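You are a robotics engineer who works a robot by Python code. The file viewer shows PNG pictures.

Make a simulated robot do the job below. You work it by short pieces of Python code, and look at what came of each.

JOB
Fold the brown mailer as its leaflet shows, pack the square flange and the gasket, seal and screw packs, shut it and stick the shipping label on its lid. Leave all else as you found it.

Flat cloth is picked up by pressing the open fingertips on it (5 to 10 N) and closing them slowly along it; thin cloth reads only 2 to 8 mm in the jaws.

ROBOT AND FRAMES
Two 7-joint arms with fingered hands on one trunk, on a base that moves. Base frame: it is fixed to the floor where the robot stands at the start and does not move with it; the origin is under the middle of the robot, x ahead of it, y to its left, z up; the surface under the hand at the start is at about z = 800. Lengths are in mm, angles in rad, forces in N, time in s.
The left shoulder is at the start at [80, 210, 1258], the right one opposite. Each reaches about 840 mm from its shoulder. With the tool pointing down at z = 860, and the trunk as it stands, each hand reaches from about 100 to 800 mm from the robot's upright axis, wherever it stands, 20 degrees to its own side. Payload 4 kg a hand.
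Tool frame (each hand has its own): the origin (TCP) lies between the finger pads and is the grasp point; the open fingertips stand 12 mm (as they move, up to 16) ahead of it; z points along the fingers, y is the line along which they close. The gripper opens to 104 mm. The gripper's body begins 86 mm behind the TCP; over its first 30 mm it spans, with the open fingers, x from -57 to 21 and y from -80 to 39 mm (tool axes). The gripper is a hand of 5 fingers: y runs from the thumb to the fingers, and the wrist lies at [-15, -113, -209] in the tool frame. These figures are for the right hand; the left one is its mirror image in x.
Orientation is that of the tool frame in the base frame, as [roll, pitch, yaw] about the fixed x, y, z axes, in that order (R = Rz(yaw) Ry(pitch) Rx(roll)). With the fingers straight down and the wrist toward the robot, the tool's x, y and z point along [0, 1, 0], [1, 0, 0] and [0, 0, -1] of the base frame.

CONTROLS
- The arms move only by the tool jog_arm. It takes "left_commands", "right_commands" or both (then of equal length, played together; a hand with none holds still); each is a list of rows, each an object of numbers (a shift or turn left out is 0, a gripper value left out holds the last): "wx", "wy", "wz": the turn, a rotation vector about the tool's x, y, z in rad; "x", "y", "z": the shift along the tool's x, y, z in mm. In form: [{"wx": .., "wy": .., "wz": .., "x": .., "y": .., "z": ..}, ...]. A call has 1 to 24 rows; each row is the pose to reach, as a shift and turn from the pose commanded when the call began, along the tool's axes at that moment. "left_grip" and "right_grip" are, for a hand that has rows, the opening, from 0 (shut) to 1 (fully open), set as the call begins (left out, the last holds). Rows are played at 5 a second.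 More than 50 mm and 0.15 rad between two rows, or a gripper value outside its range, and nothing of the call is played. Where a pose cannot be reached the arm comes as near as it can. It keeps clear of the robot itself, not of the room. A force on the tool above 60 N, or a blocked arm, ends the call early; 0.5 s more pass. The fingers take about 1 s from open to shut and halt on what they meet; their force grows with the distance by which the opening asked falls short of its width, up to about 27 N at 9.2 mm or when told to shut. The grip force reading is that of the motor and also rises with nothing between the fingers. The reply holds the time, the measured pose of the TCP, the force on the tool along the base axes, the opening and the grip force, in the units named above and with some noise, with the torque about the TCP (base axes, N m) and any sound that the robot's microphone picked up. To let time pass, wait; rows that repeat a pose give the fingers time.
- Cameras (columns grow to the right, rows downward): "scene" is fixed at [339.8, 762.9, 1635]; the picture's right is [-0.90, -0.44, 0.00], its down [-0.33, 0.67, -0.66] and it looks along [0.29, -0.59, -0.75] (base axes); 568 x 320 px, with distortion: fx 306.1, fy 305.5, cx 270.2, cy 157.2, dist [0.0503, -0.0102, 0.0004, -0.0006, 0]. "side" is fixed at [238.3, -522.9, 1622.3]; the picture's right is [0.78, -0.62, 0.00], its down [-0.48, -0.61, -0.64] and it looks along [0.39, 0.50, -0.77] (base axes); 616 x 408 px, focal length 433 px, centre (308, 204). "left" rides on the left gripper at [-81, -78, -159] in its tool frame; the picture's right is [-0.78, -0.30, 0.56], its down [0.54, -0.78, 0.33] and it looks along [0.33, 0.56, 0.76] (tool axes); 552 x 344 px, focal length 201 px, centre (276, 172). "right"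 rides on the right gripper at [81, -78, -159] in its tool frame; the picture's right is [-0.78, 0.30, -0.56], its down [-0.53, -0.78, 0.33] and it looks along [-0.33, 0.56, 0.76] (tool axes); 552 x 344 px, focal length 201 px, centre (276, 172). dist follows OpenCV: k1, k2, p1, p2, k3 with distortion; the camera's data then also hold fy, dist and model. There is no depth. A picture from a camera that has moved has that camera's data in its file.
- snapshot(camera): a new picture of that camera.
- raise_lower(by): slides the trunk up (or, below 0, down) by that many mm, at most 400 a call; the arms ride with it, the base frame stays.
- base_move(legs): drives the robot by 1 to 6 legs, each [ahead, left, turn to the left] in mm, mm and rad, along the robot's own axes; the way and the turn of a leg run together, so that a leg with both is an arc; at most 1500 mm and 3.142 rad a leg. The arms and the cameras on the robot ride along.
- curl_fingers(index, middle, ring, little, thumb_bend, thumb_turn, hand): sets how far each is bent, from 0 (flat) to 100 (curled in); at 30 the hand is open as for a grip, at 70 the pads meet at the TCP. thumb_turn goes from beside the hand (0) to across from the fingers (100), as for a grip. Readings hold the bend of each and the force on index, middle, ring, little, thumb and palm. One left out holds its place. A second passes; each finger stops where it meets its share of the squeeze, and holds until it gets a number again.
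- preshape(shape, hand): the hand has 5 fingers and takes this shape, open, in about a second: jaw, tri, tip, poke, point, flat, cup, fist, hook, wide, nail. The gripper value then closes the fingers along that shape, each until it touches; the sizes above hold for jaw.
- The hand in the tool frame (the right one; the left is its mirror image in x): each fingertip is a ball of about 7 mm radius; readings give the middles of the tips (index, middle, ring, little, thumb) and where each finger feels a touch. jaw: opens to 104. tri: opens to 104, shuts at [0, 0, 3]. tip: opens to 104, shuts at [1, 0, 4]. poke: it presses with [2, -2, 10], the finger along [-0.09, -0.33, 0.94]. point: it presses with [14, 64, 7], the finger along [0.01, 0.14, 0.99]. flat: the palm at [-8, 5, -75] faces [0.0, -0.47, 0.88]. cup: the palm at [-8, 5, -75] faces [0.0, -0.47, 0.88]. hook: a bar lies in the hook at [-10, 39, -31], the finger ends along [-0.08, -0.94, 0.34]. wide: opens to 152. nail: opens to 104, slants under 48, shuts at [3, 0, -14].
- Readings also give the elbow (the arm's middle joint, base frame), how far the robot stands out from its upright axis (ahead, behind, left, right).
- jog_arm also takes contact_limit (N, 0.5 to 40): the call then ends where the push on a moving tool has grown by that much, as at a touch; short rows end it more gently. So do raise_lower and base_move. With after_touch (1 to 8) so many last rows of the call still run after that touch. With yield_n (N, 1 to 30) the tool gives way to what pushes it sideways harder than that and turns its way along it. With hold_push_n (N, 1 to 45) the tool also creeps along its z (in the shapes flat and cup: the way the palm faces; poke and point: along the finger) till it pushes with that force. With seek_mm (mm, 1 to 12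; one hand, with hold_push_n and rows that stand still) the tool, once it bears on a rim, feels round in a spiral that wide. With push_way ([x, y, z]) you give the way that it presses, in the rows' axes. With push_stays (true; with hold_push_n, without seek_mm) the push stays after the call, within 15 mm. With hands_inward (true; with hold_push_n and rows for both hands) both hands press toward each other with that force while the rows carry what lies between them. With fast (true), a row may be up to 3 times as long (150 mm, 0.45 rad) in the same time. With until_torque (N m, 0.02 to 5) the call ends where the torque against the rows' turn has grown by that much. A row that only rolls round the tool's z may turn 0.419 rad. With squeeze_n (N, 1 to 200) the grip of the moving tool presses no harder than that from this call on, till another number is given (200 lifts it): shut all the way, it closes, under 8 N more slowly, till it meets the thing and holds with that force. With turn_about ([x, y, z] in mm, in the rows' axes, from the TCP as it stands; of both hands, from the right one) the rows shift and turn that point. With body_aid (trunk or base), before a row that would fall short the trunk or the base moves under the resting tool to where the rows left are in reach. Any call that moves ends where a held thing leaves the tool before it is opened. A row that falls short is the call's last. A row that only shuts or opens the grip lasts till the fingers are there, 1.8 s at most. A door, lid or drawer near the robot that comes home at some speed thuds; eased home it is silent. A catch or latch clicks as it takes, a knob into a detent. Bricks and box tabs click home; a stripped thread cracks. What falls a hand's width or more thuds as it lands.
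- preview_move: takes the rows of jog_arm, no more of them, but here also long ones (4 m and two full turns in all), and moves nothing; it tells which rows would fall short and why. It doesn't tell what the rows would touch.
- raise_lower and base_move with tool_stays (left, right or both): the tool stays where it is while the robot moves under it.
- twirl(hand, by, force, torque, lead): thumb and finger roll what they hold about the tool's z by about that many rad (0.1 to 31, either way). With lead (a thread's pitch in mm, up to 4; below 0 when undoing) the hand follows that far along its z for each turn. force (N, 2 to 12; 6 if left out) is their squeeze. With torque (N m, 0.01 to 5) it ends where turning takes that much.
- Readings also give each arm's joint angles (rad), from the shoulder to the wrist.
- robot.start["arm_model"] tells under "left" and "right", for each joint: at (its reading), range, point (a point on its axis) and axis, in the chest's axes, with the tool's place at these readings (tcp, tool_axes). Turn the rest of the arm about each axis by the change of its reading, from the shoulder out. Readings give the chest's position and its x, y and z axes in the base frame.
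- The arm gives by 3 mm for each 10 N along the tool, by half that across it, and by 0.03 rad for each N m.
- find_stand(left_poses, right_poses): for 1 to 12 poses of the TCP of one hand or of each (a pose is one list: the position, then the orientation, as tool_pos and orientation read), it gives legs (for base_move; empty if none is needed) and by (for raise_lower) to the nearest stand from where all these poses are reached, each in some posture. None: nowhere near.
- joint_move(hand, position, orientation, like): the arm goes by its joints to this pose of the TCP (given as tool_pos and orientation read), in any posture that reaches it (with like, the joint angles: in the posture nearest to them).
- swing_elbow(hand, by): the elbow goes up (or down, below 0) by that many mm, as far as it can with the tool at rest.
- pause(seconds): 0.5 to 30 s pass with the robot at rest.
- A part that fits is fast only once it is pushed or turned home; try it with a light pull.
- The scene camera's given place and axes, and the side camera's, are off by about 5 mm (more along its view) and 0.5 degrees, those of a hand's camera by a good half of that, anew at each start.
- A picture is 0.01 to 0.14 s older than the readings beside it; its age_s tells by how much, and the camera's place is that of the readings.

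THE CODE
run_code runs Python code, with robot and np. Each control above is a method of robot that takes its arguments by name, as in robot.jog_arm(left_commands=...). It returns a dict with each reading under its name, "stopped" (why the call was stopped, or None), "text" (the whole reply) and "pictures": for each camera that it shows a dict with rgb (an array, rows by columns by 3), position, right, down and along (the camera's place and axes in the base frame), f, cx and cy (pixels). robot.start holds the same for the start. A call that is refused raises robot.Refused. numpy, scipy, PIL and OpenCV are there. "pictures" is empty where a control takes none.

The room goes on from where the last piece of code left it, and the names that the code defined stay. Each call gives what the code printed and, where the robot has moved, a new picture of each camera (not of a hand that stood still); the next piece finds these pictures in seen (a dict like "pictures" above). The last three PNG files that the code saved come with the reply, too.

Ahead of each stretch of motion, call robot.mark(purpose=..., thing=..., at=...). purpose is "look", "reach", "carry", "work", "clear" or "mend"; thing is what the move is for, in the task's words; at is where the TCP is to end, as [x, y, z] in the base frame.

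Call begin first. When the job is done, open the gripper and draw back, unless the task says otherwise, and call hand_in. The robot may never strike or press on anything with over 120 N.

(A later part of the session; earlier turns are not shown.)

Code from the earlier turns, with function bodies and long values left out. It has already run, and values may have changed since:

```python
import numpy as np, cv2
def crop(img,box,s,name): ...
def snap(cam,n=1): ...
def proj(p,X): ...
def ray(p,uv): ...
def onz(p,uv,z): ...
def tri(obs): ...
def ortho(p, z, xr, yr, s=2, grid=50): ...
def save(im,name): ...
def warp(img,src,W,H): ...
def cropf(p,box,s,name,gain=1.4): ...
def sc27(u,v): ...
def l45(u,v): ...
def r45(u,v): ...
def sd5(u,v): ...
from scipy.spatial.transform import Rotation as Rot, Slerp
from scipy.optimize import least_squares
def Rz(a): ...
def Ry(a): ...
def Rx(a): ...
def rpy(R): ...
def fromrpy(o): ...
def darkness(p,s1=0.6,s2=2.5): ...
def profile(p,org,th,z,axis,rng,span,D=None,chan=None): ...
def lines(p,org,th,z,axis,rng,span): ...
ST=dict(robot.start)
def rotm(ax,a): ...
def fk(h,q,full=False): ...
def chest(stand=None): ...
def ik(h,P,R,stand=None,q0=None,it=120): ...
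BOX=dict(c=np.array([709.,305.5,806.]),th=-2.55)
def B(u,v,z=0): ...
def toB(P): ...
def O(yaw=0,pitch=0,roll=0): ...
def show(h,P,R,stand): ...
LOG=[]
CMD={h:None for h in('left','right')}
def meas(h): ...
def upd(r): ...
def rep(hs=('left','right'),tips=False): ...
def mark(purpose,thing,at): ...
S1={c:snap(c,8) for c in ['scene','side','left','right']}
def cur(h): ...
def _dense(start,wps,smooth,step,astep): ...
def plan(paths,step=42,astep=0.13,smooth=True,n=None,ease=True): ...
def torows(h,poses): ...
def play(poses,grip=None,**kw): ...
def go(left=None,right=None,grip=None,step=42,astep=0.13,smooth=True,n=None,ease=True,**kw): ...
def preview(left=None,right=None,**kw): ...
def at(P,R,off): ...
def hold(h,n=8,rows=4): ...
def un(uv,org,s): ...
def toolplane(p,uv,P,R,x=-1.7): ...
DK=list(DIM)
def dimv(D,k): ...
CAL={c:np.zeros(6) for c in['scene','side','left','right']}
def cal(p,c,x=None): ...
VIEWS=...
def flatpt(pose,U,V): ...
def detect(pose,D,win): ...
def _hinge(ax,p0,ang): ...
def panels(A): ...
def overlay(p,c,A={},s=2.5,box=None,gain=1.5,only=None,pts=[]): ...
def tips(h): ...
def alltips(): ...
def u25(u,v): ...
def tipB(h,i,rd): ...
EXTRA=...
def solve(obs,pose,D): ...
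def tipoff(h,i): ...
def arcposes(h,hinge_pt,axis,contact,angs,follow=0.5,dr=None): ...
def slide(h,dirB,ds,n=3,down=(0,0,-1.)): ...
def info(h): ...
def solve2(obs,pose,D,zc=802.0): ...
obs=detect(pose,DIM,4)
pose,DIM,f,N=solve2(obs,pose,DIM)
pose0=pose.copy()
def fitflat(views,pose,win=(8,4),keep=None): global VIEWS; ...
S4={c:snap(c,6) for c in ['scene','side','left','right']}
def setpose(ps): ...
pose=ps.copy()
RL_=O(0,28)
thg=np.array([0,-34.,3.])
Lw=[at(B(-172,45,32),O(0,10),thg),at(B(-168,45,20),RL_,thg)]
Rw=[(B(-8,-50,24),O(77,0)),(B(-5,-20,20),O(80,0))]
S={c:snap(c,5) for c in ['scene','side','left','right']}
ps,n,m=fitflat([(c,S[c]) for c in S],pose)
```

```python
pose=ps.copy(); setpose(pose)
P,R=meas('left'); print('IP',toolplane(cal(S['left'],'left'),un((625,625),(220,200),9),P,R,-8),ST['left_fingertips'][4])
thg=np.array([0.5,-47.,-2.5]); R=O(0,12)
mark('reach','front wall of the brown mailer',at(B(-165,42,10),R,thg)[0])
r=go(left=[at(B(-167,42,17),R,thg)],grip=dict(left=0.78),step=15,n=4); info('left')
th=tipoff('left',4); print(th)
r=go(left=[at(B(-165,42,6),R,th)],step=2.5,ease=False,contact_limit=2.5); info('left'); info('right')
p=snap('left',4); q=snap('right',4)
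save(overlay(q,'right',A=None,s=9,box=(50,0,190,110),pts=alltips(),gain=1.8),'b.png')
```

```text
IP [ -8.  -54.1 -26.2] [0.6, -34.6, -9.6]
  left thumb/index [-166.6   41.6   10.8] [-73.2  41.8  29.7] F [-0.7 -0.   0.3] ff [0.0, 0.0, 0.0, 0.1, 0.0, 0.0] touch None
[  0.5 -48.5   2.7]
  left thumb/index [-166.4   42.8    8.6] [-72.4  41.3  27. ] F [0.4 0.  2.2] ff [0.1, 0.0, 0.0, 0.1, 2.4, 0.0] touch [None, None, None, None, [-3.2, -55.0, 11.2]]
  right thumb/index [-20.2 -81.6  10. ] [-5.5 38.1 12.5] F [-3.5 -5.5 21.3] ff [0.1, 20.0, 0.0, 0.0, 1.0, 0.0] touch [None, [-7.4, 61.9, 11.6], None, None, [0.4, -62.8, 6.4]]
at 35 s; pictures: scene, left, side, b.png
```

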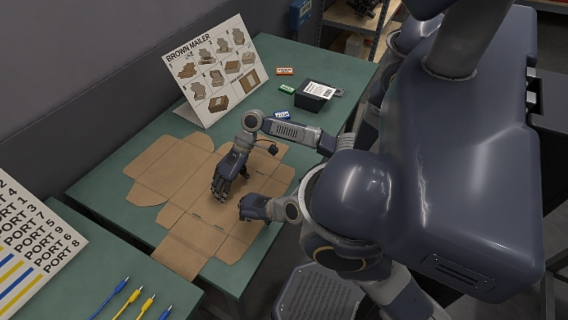

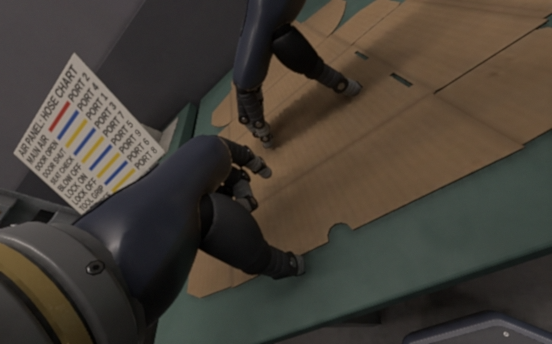

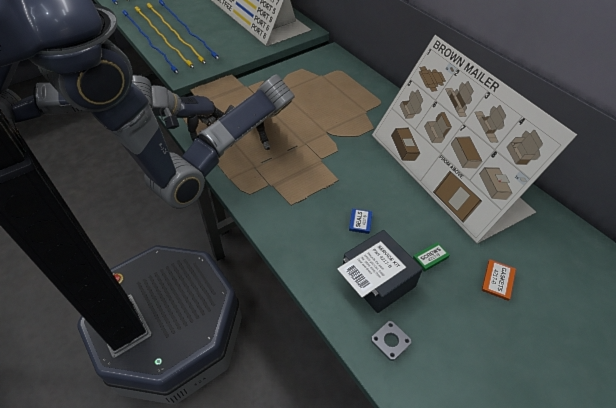

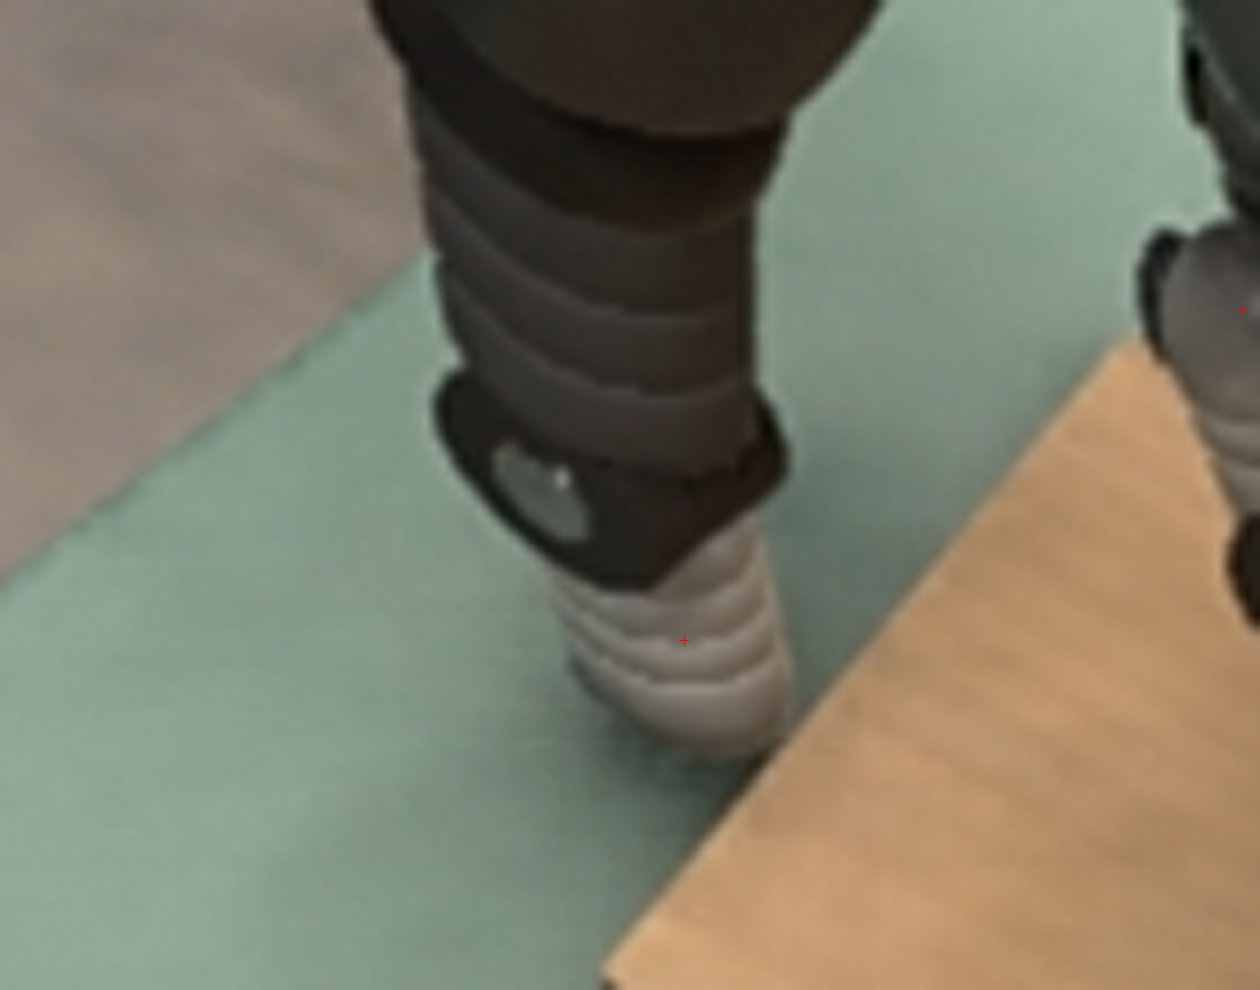

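```python
thg=np.array([0.5,-36.5,-6.]); R=O(0,7)
r=go(left=[at(B(-167,42,17),O(0,10),np.array([0.5,-44,1.])),at(B(-166,42,16),R,thg)],grip=dict(left=0.56),step=15,n=3); info('left')
th=tipoff('left',4); print(th,ST['left_grip_width'])
r=go(left=[at(B(-165,42,6),R,th)],step=2.5,ease=False,contact_limit=2.5); info('left'); info('right'); print(ST['left_fingertips'][4])
q=snap('right',4)
save(overlay(q,'right',A=None,s=9,box=(50,0,190,110),pts=alltips(),gain=1.8),'b.png')
```

```text
left thumb/index [-167.4   41.8   18.2] [-93.8  41.1  24.8] F [-1.1  0.5  0.2] ff [0.0, 0.0, 0.0, 0.0, 0.1, 0.0] touch None
[  0.  -37.8  -8.5] 58.0
  left thumb/index [-163.9   41.7    9.4] [-91.1  41.   16.8] F [ 0.1 -0.2  0.4] ff [0.1, 0.0, 0.0, 0.2, 1.0, 0.0] touch [None, None, None, None, [2.5, -34.8, 1.1]]
  right thumb/index [-20.3 -81.8   9.6] [-5.  37.9 11.9] F [-4.3 -6.2 22.1] ff [0.1, 20.2, 0.0, 0.0, 2.1, 0.0] touch [None, [-7.7, 61.7, 10.9], None, None, [-0.4, -64.4, 6.2]]
[0.1, -37.0, -7.6]
at 38 s; pictures: scene, left, side, b.png
```

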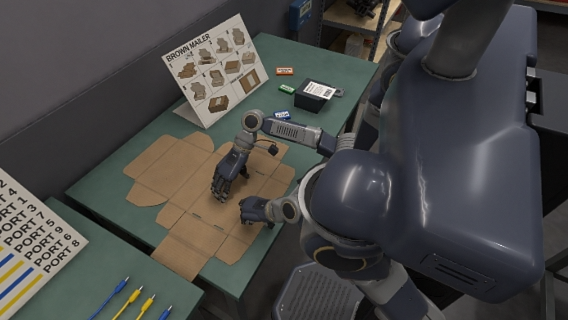

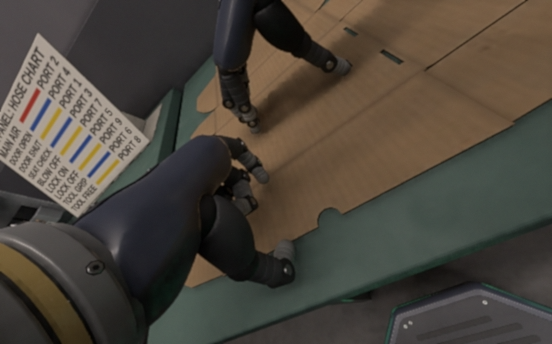

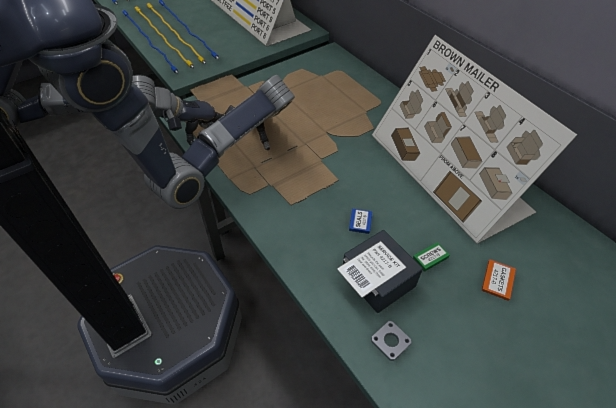

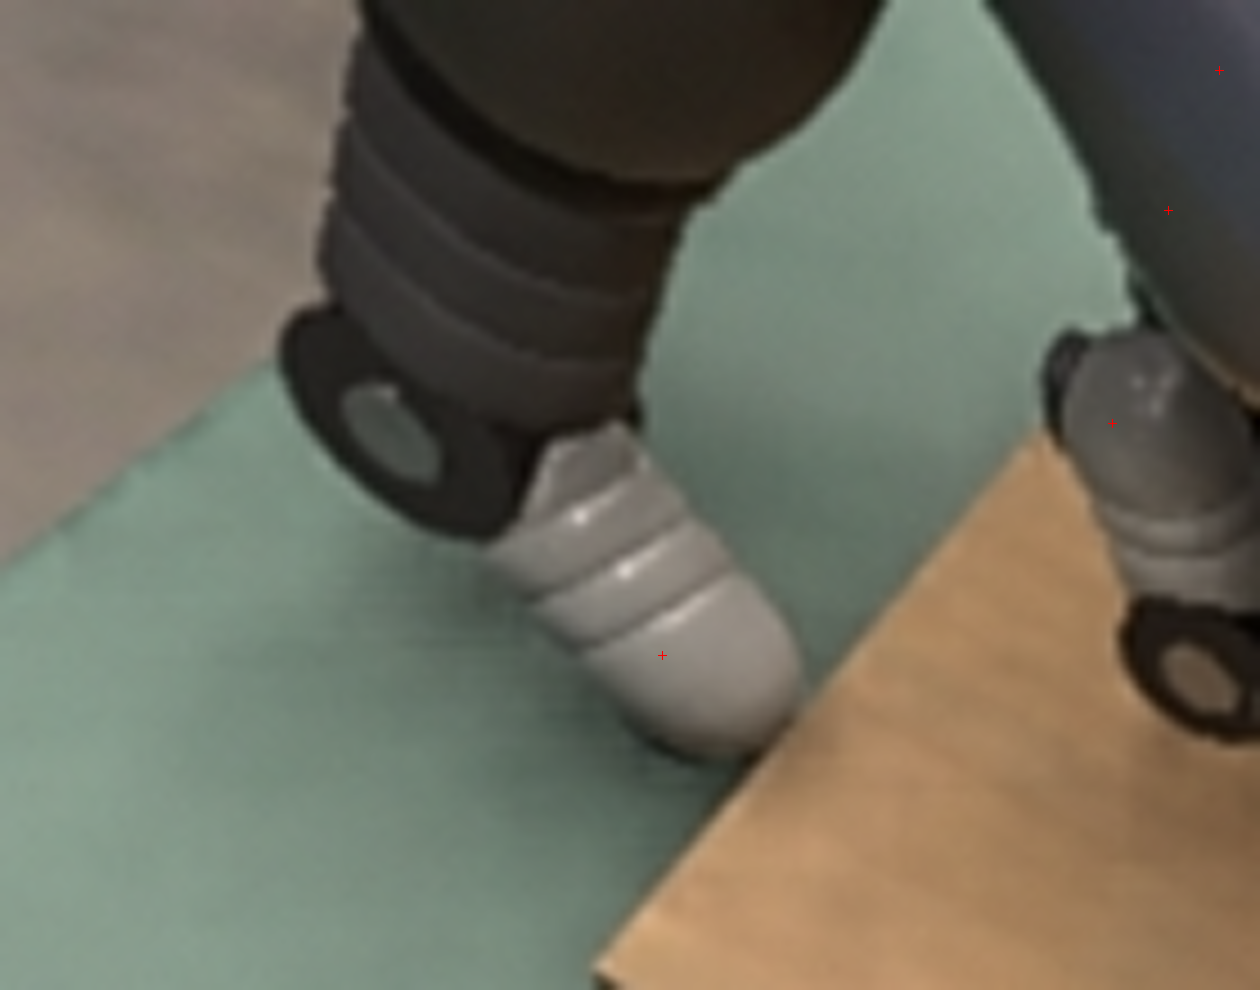

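```python
mark('work','front wall of the brown mailer',meas('left')[0]+[9,0,0])
r=slide('left',(1,0,0),[0,2,4,6,8,9,9,9],n=5); info('left'); info('right'); print(ST['left_fingertips'][4], toB(meas('left')[0]))
q=snap('right',4); p=snap('left',4)
save(overlay(q,'right',A=None,s=9,box=(50,0,190,110),pts=alltips(),gain=1.8),'b.png')
print(fitflat([('right',q),('left',p),('scene',snap('scene',4))],pose))
```

```text
left thumb/index [-159.8   41.9   10.2] [-85.7  41.2  17.6] F [-6.1  1.6  6.3] ff [0.0, 0.0, 0.0, 0.0, 8.2, 0.0] touch [None, None, None, None, [0.4, -36.3, 0.2]]
  right thumb/index [-18.8 -81.8  11.1] [-5.6 37.9 12.6] F [-3.1 -6.9 22.2] ff [0.1, 20.1, 0.1, 0.1, 1.3, 0.0] touch [None, [-8.0, 62.9, 12.0], None, None, [-0.5, -64.1, 6.1]]
[-0.1, -38.4, -7.3] [-120.8   41.9    7.4]
(array([720.5, 306. , 802.1,  -3.6]), 80, 0.6131493183698475)
at 40 s; pictures: scene, left, side, b.png
```

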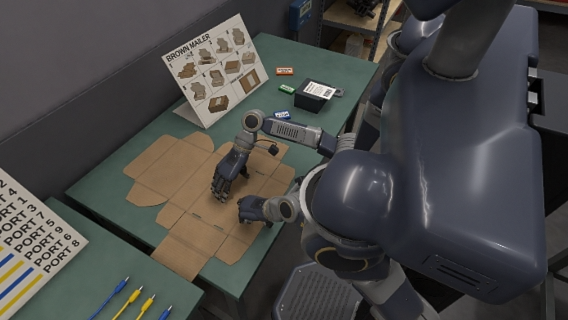

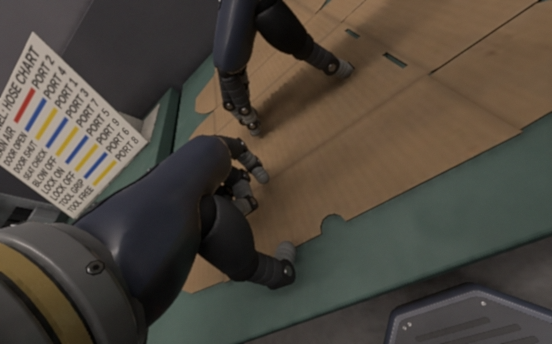

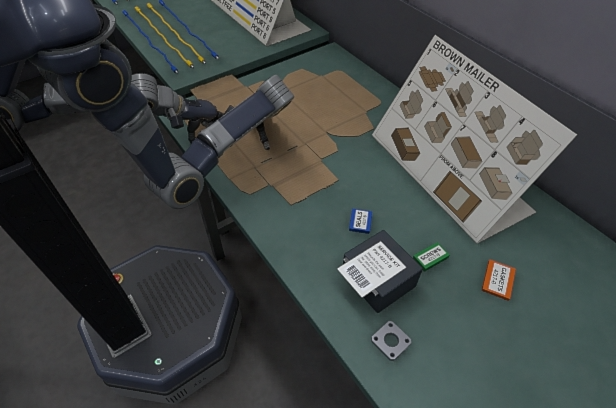

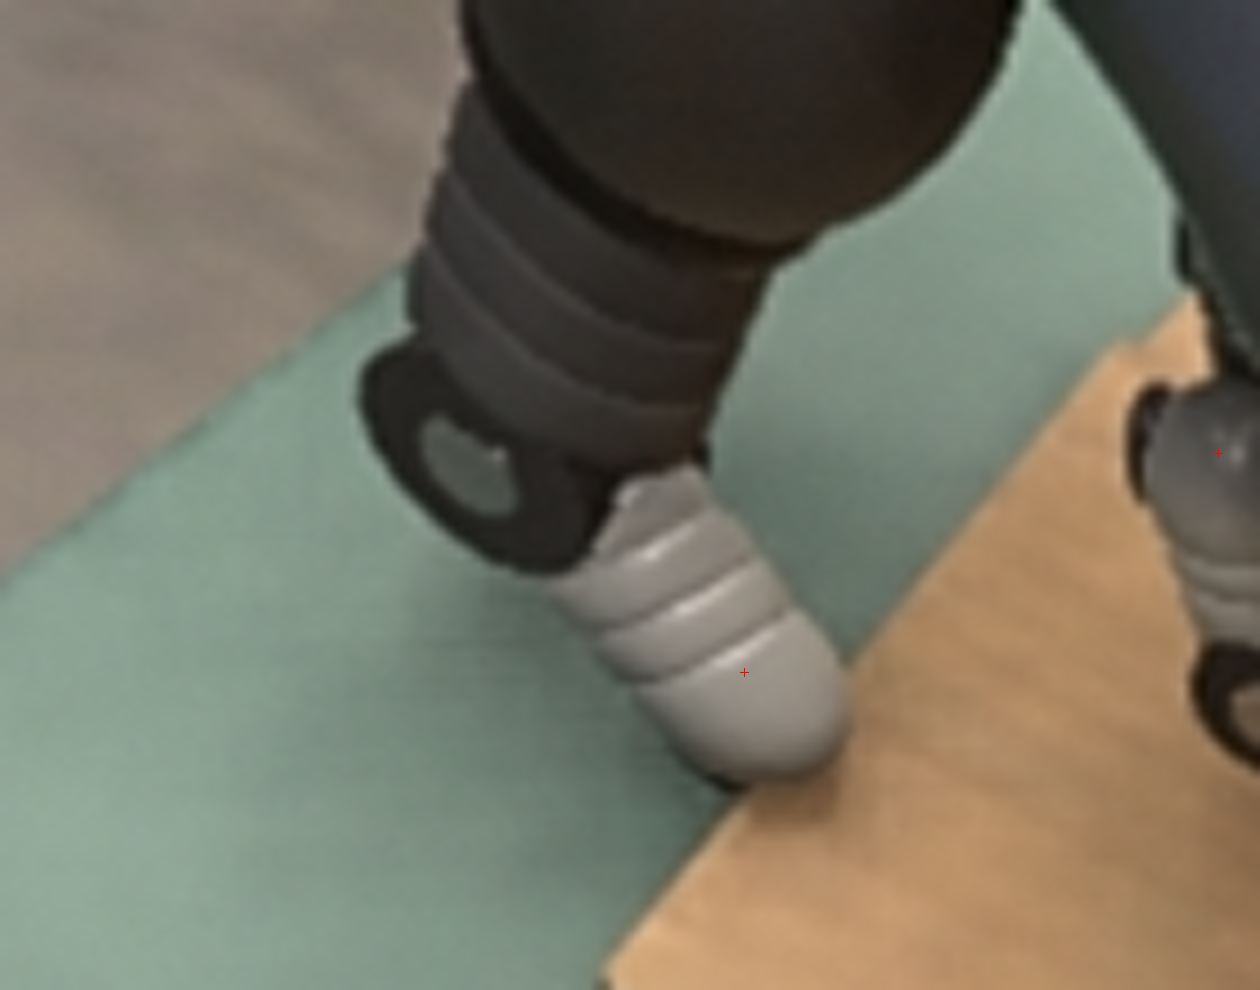

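```python
angs=[0.7,2,4,7,11,15,19,20,20]
poses=arcposes('left',(-79.2,0,1),(0,1,0),(-156.5,42,1),angs,0.3,dr=[-.8]+[-1.5]*8)
mark('work','front wall of the brown mailer',poses[-1][0])
r=play({'left':poses}); info('left'); info('right')
q=snap('right',4); p=snap('left',4)
save(overlay(q,'right',A=None,s=9,box=(50,0,190,110),pts=alltips(),gain=1.8),'b.png')
save(overlay(p,'left',A=dict(f=17),s=2.5,pts=alltips(),gain=1.6),'a.png')
```

```text
left thumb/index [-145.8   39.9   34.6] [-72.7  39.5  34.7] F [ 0.3  0.7 -0.5] ff [0.1, 0.0, 0.0, 0.1, 0.1, 0.1] touch None
  right thumb/index [-16.8 -81.   10.6] [-2.4 41.  11.8] F [ 0.7  2.6 21.7] ff [0.0, 19.6, 0.1, 0.0, 1.8, 0.0] touch [None, [-7.7, 64.8, 10.7], None, None, [-1.1, -66.8, 4.9]]
at 43 s; pictures: scene, right, left, side, b.png, a.png
```

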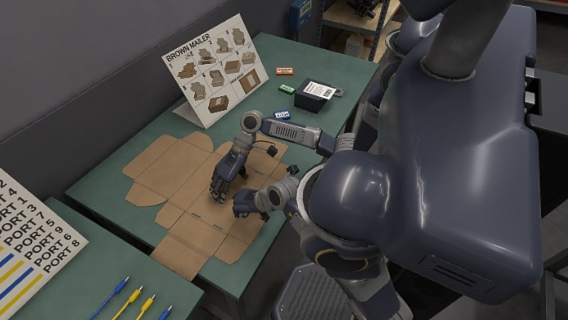

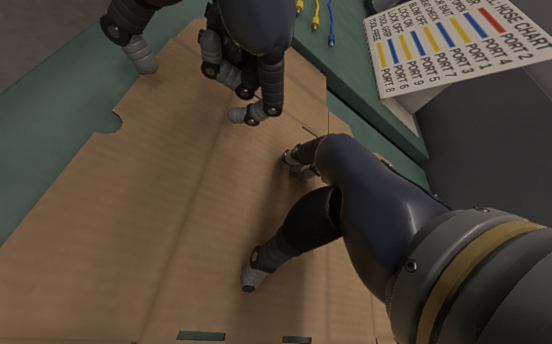

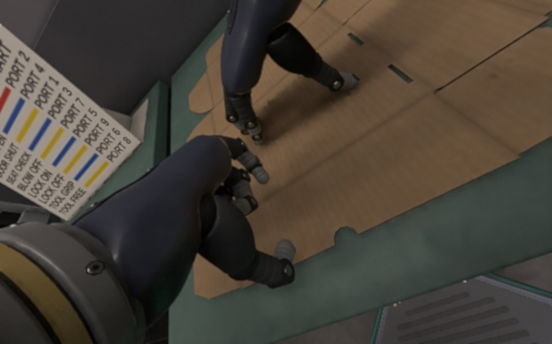

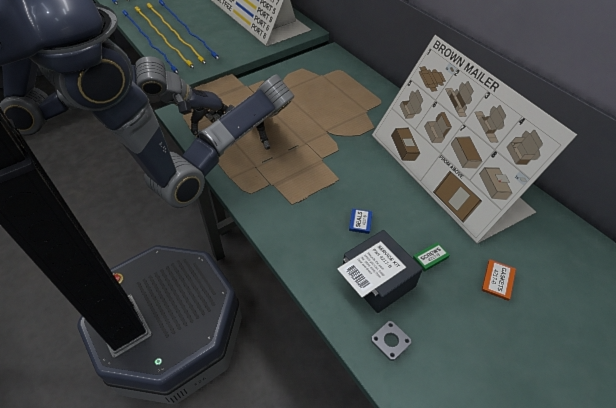

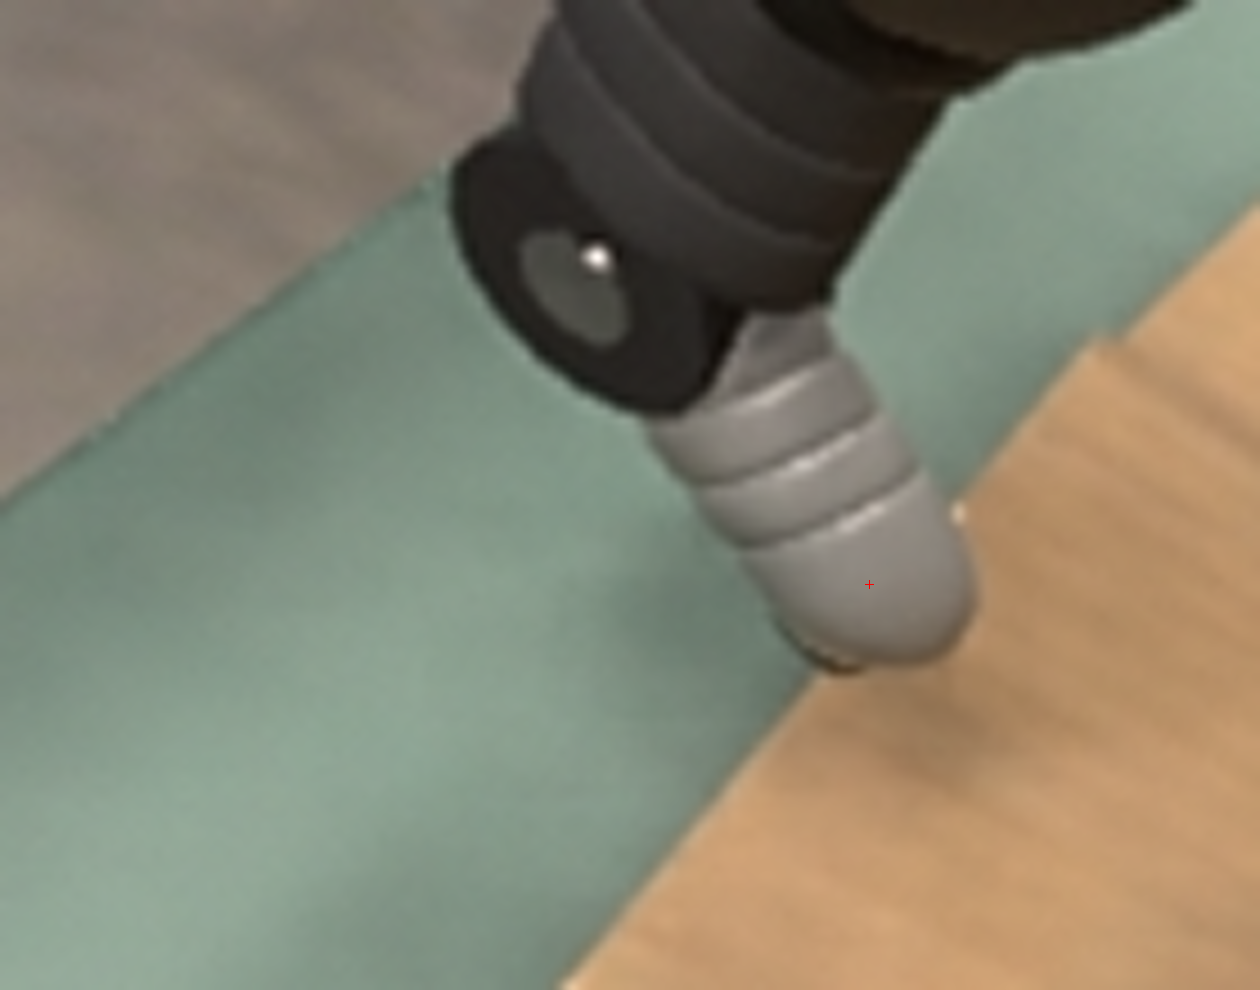

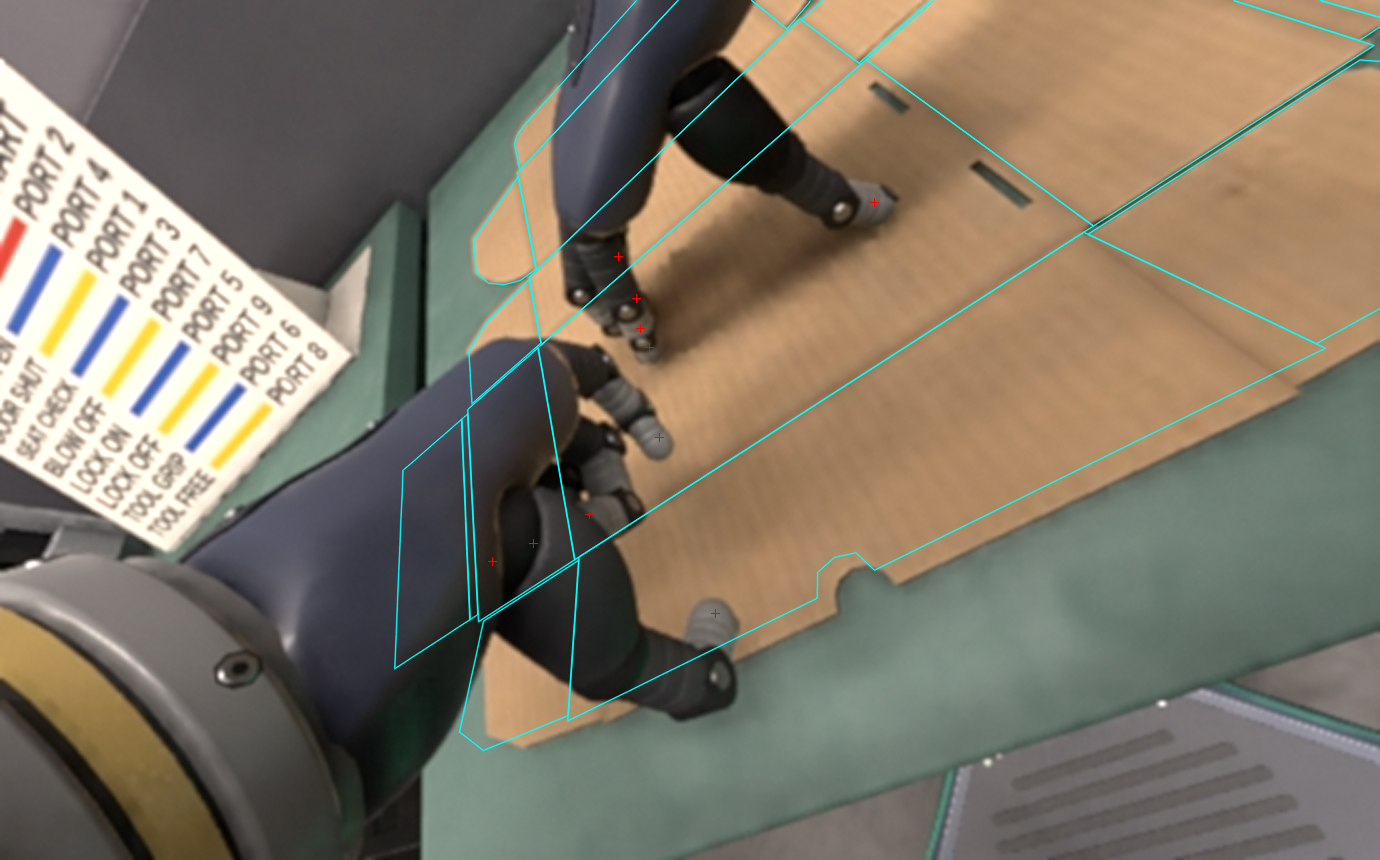

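```python
S={c:snap(c,6) for c in ['scene','side','left','right']}
ps,n,m=fitflat([(c,S[c]) for c in S],pose); print(np.round(ps,2).tolist(),n,m); pose=ps.copy(); setpose(pose)
save(overlay(S['left'],'left',A={},s=5,box=(280,60,552,300),gain=1.8),'a.png')
save(overlay(S['right'],'right',A={},s=4,box=(0,0,300,344),gain=1.8),'b.png')
for uv in [(430,320),(551,209),(330,310)]: pass
print(toB(onz(cal(S1['scene'],'scene'),sc27(645,805),800)))
for uv in [(800,795),(1375,527)]: print(toB(onz(cal(S['left'],'left'),u25(*uv),800)))
```

```text
[722.25, 305.42, 802.05, -3.47] 106 0.2834149975226441
[-208.1  255.3    0. ]
[-200.7   49.7    0. ]
[-188.7 -111.5    0. ]
at 43 s; pictures: a.png, b.png
```

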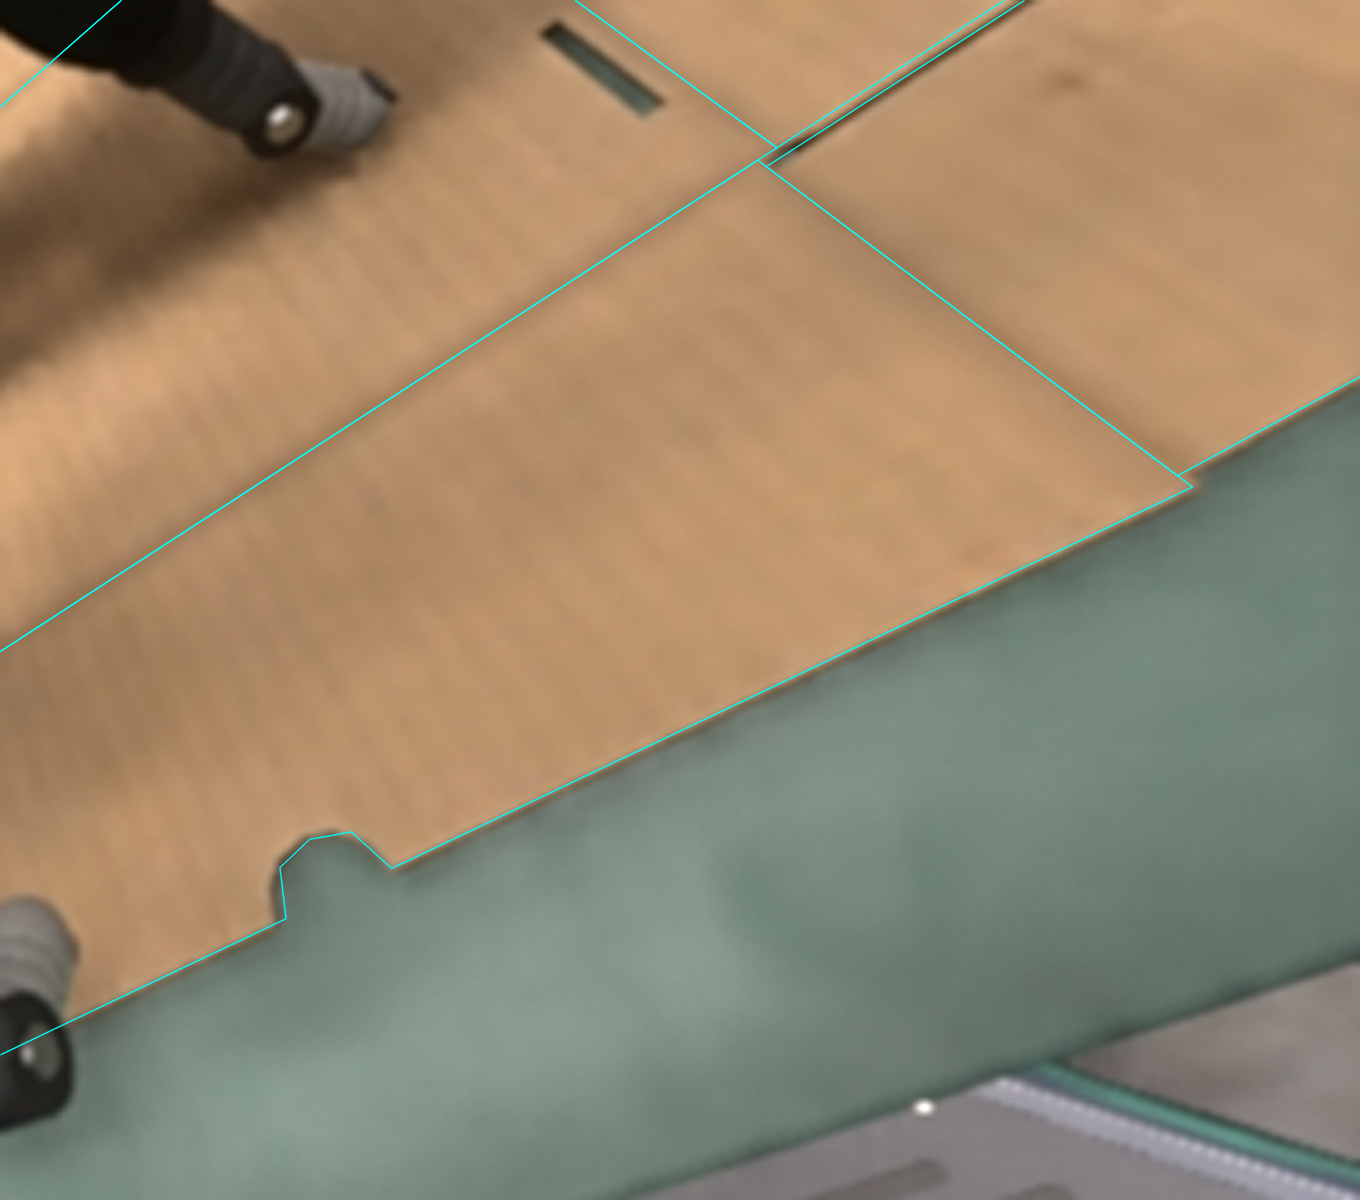

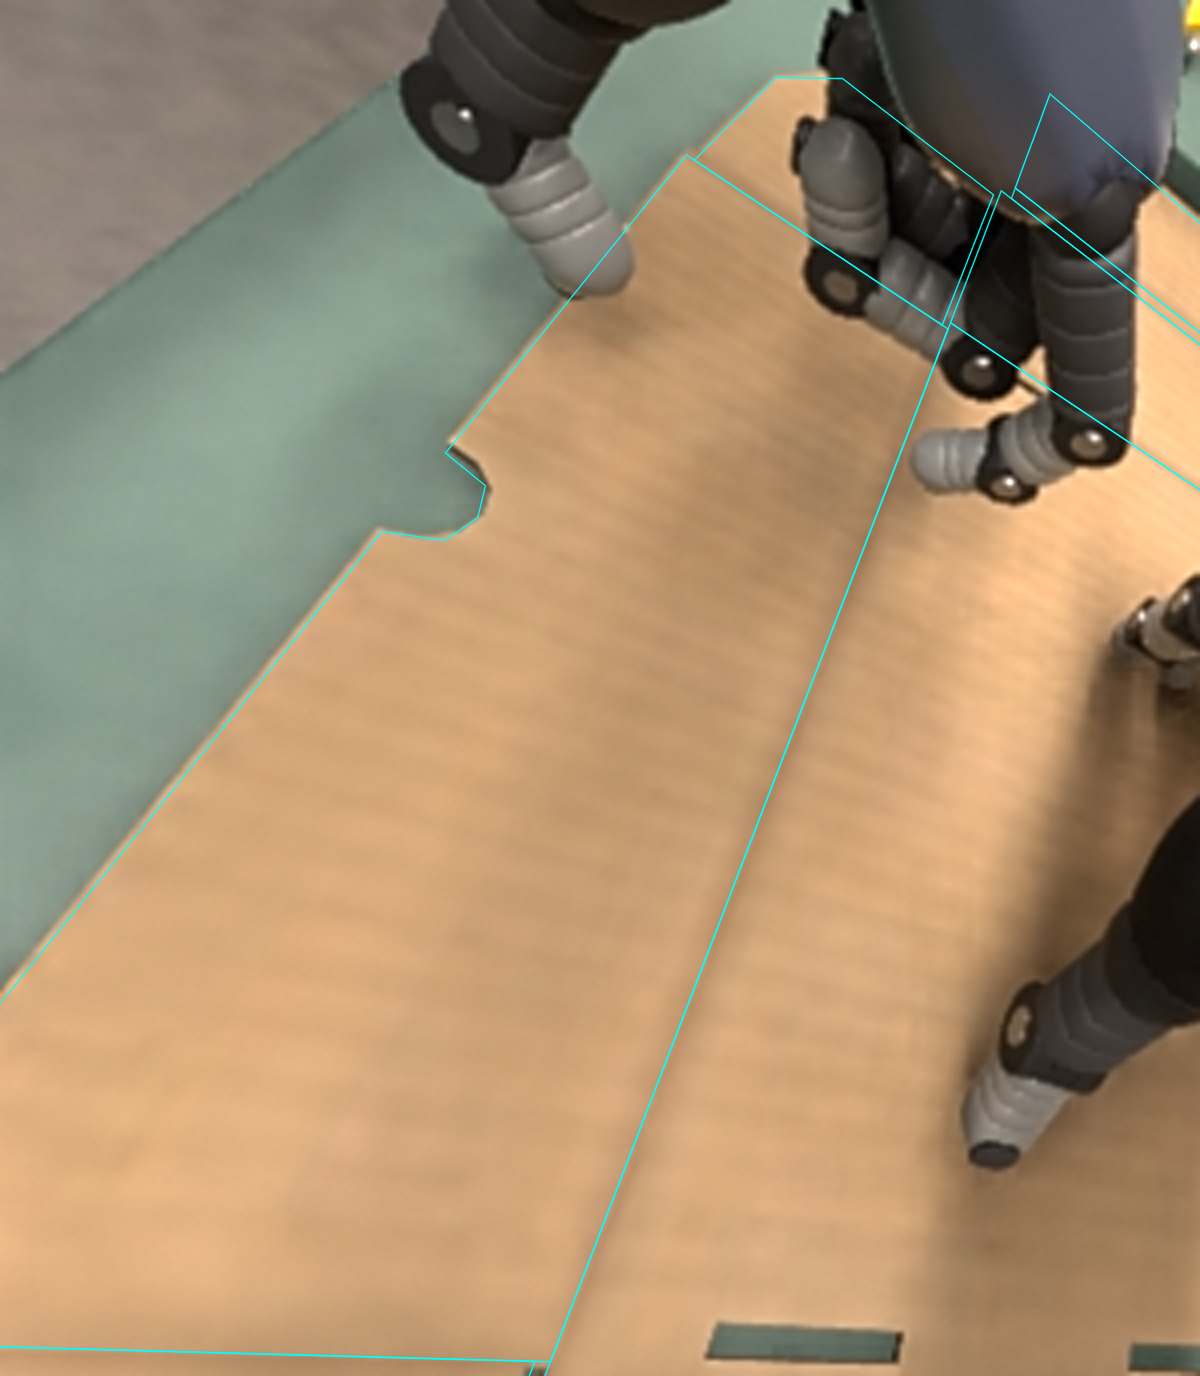

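```python
mark('mend','brown mailer',B(8,-22,25))
P,R=meas('right'); PL,RL=meas('left')
r=go(right=[(P+[0,0,14],R),(B(8,-22,30),O(85,0))],left=[(PL+[-5,10,10],RL),(B(-150,100,50),O(-8,15))],step=25); rep()
r=upd(robot.preshape(shape='wide',hand='right')); rep(('right',),True)
ed=[toB(onz(cal(S['left'],'left'),un(uv,(280,60),5),800)) for uv in[(640,1190),(1000,1075),(1355,955)]]+[toB(onz(cal(S['right'],'right'),un(uv,(0,0),4),800)) for uv in[(5,368),(390,78)]]
print(np.array(ed))
```

```text
t 44.2 stopped: None {}
  left box [-150.4  100.    48.9] F [ 0.  -0.6 -0.5] w 57.5 gf 0.0 ff [0.0, 0.0, 0.1, 0.1, 0.0, 0.0] q [0.01, -0.75, -0.31, 2.13, -0.37, -0.51, 0.2]
  right box [  7.5 -24.5  16.1] F [ 0.1 -1.3  3.7] w 103.4 gf 0.1 ff [0.0, 3.5, 0.0, 0.1, 0.0, 0.0] q [-0.11, 0.43, -0.12, 1.27, 0.63, -1.5, -1.22]
t 45.1 stopped: None {}
  right box [  6.9 -23.6  15. ] F [ 0.3  0.2 -0.3] w 150.9 gf 0.0 ff [0.0, 0.0, 0.1, 0.0, 0.0, 0.1] q [-0.11, 0.43, -0.12, 1.26, 0.62, -1.5, -1.22]
    tips tool [[5.4, 81.4, -14.0], [-11.6, 81.1, -11.2], [-27.8, 82.1, -15.7], [-45.2, 74.5, -33.2], [1.2, -83.3, -15.2]] 
    tips box [[8.6, 58.5, 25.5], [25.4, 56.7, 22.3], [41.8, 56.6, 26.3], [59.0, 48.3, 43.6], [-0.6, -105.7, 33.9]]
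[[-206.   -18.2    0. ]
 [-206.3  -61.9    0. ]
 [-206.   -97.1    0. ]
 [-204.9   -7.7    0. ]
 [-204.8   90.4    0. ]]
at 45 s; pictures: scene, right, left, side
```

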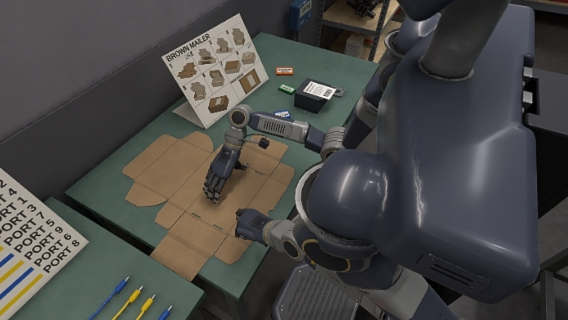

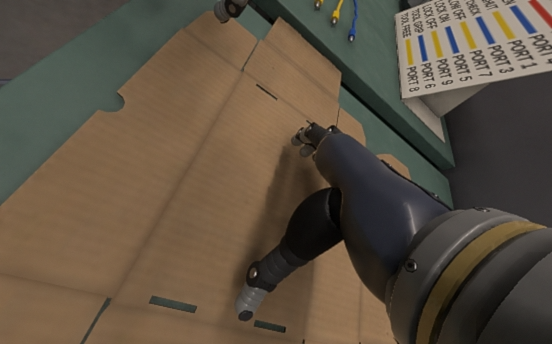

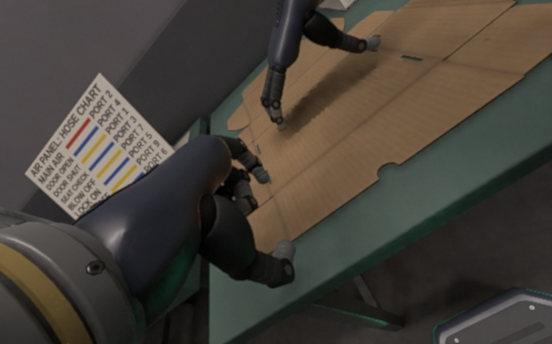

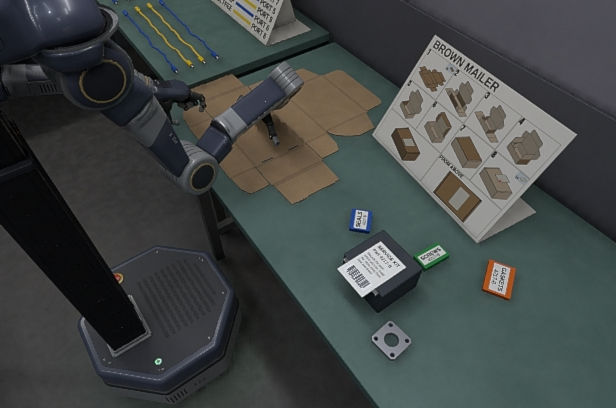

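```python
def cur(h):
    if CMD[h] is not None: return CMD[h]
    P,R=meas(h); F=np.array(LOG[-1].get(h+'_mean force',ST[h+'_force']),float); Tq=np.array(ST[h+'_torque'],float)
    if np.linalg.norm(F)>3:
        Ft=R.T@F; P=P-R@(Ft*[.3,.3,.6]); R=Rot.from_rotvec(-0.033*Tq).as_matrix()@R
    return P,R
R=O(85,1.6)
mark('reach','brown mailer',B(8,-20,-4))
go(right=[(B(8,-20,1),R)],step=10)
r=hold('right',7,6); info('right'); print(tips('right'))
```

```text
right thumb/index [  -1.  -103.9    8.4] [ 8.7 62.3  9.7] F [-0.4  0.2  3.2] ff [0.0, 2.2, 0.0, 0.1, 4.7, 0.1] touch [None, [-8.2, 87.8, -7.0], None, None, [0.1, -83.9, -10.2]]
[[   8.7   62.3    9.7]
 [  25.4   62.5    9. ]
 [  43.    60.9   13.5]
 [  59.7   52.8   33.7]
 [  -1.  -103.9    8.4]]
at 47 s; pictures: scene, right, side
```

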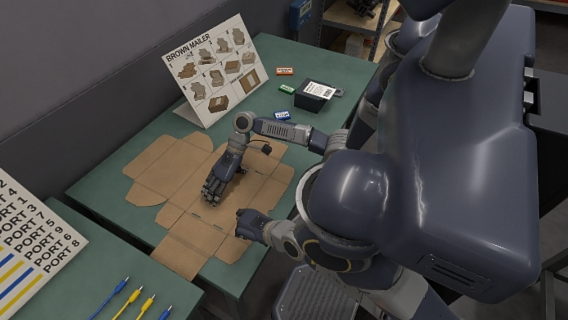

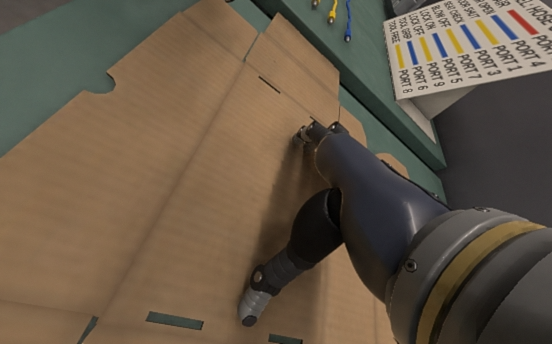

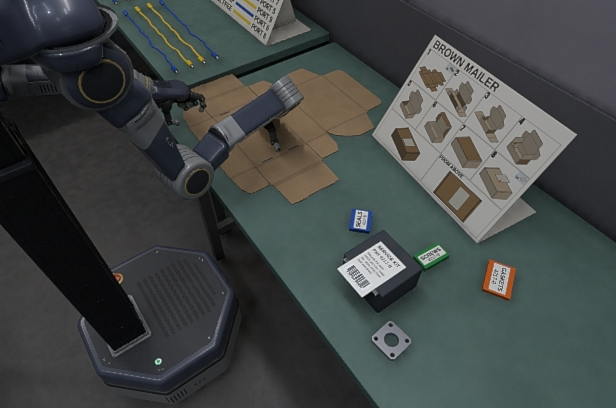

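```python
TABLE=dict(p=B(-205.5,0,0),th=BOX['th']+0.4)
P,R=meas('right')
mark('carry','brown mailer',P+Rz(-2.3)@np.array([-150,-15,0]))
P_before=P
r=upd(robot.base_move(legs=[[-150,-15,0]])); rep(); print(r['robot x, y, heading'],meas('right')[0]-P_before)
S={c:snap(c,4) for c in ['scene','side','left','right']}
d=meas('right')[0]-P_before
ps,n,m=fitflat([(c,S[c]) for c in S],pose+np.r_[d[:2],0,0],win=(14,8,4)); print(np.round(ps,2).tolist(),n,m)
pose=ps.copy(); setpose(pose)
save(overlay(S['left'],'left',pts=alltips()),'a.png'); save(overlay(S['right'],'right',pts=alltips()),'b.png')
```

```text
t 49.3 stopped: None {}
  left box [-303.9   82.6   49.7] F [-0.2  0.1 -0.3] w 57.5 gf 0.1 ff [0.1, 0.0, 0.0, 0.1, 0.1, 0.0] q [0.01, -0.76, -0.31, 2.13, -0.37, -0.5, 0.2]
  right box [-146.3  -39.2   -5.7] F [-2.4 -1.3  6.2] w 151.8 gf 0.0 ff [0.0, 1.6, 0.0, 0.0, 5.3, 0.0] q [-0.1, 0.38, -0.1, 1.23, 0.68, -1.4, -1.31]
[109.2, 318.5, -0.04] [-154.    -9.9    0.2]
[568.58, 312.43, 802.05, -4.43] 32 0.659245668912245
at 49 s; pictures: scene, right, left, side, a.png, b.png
```

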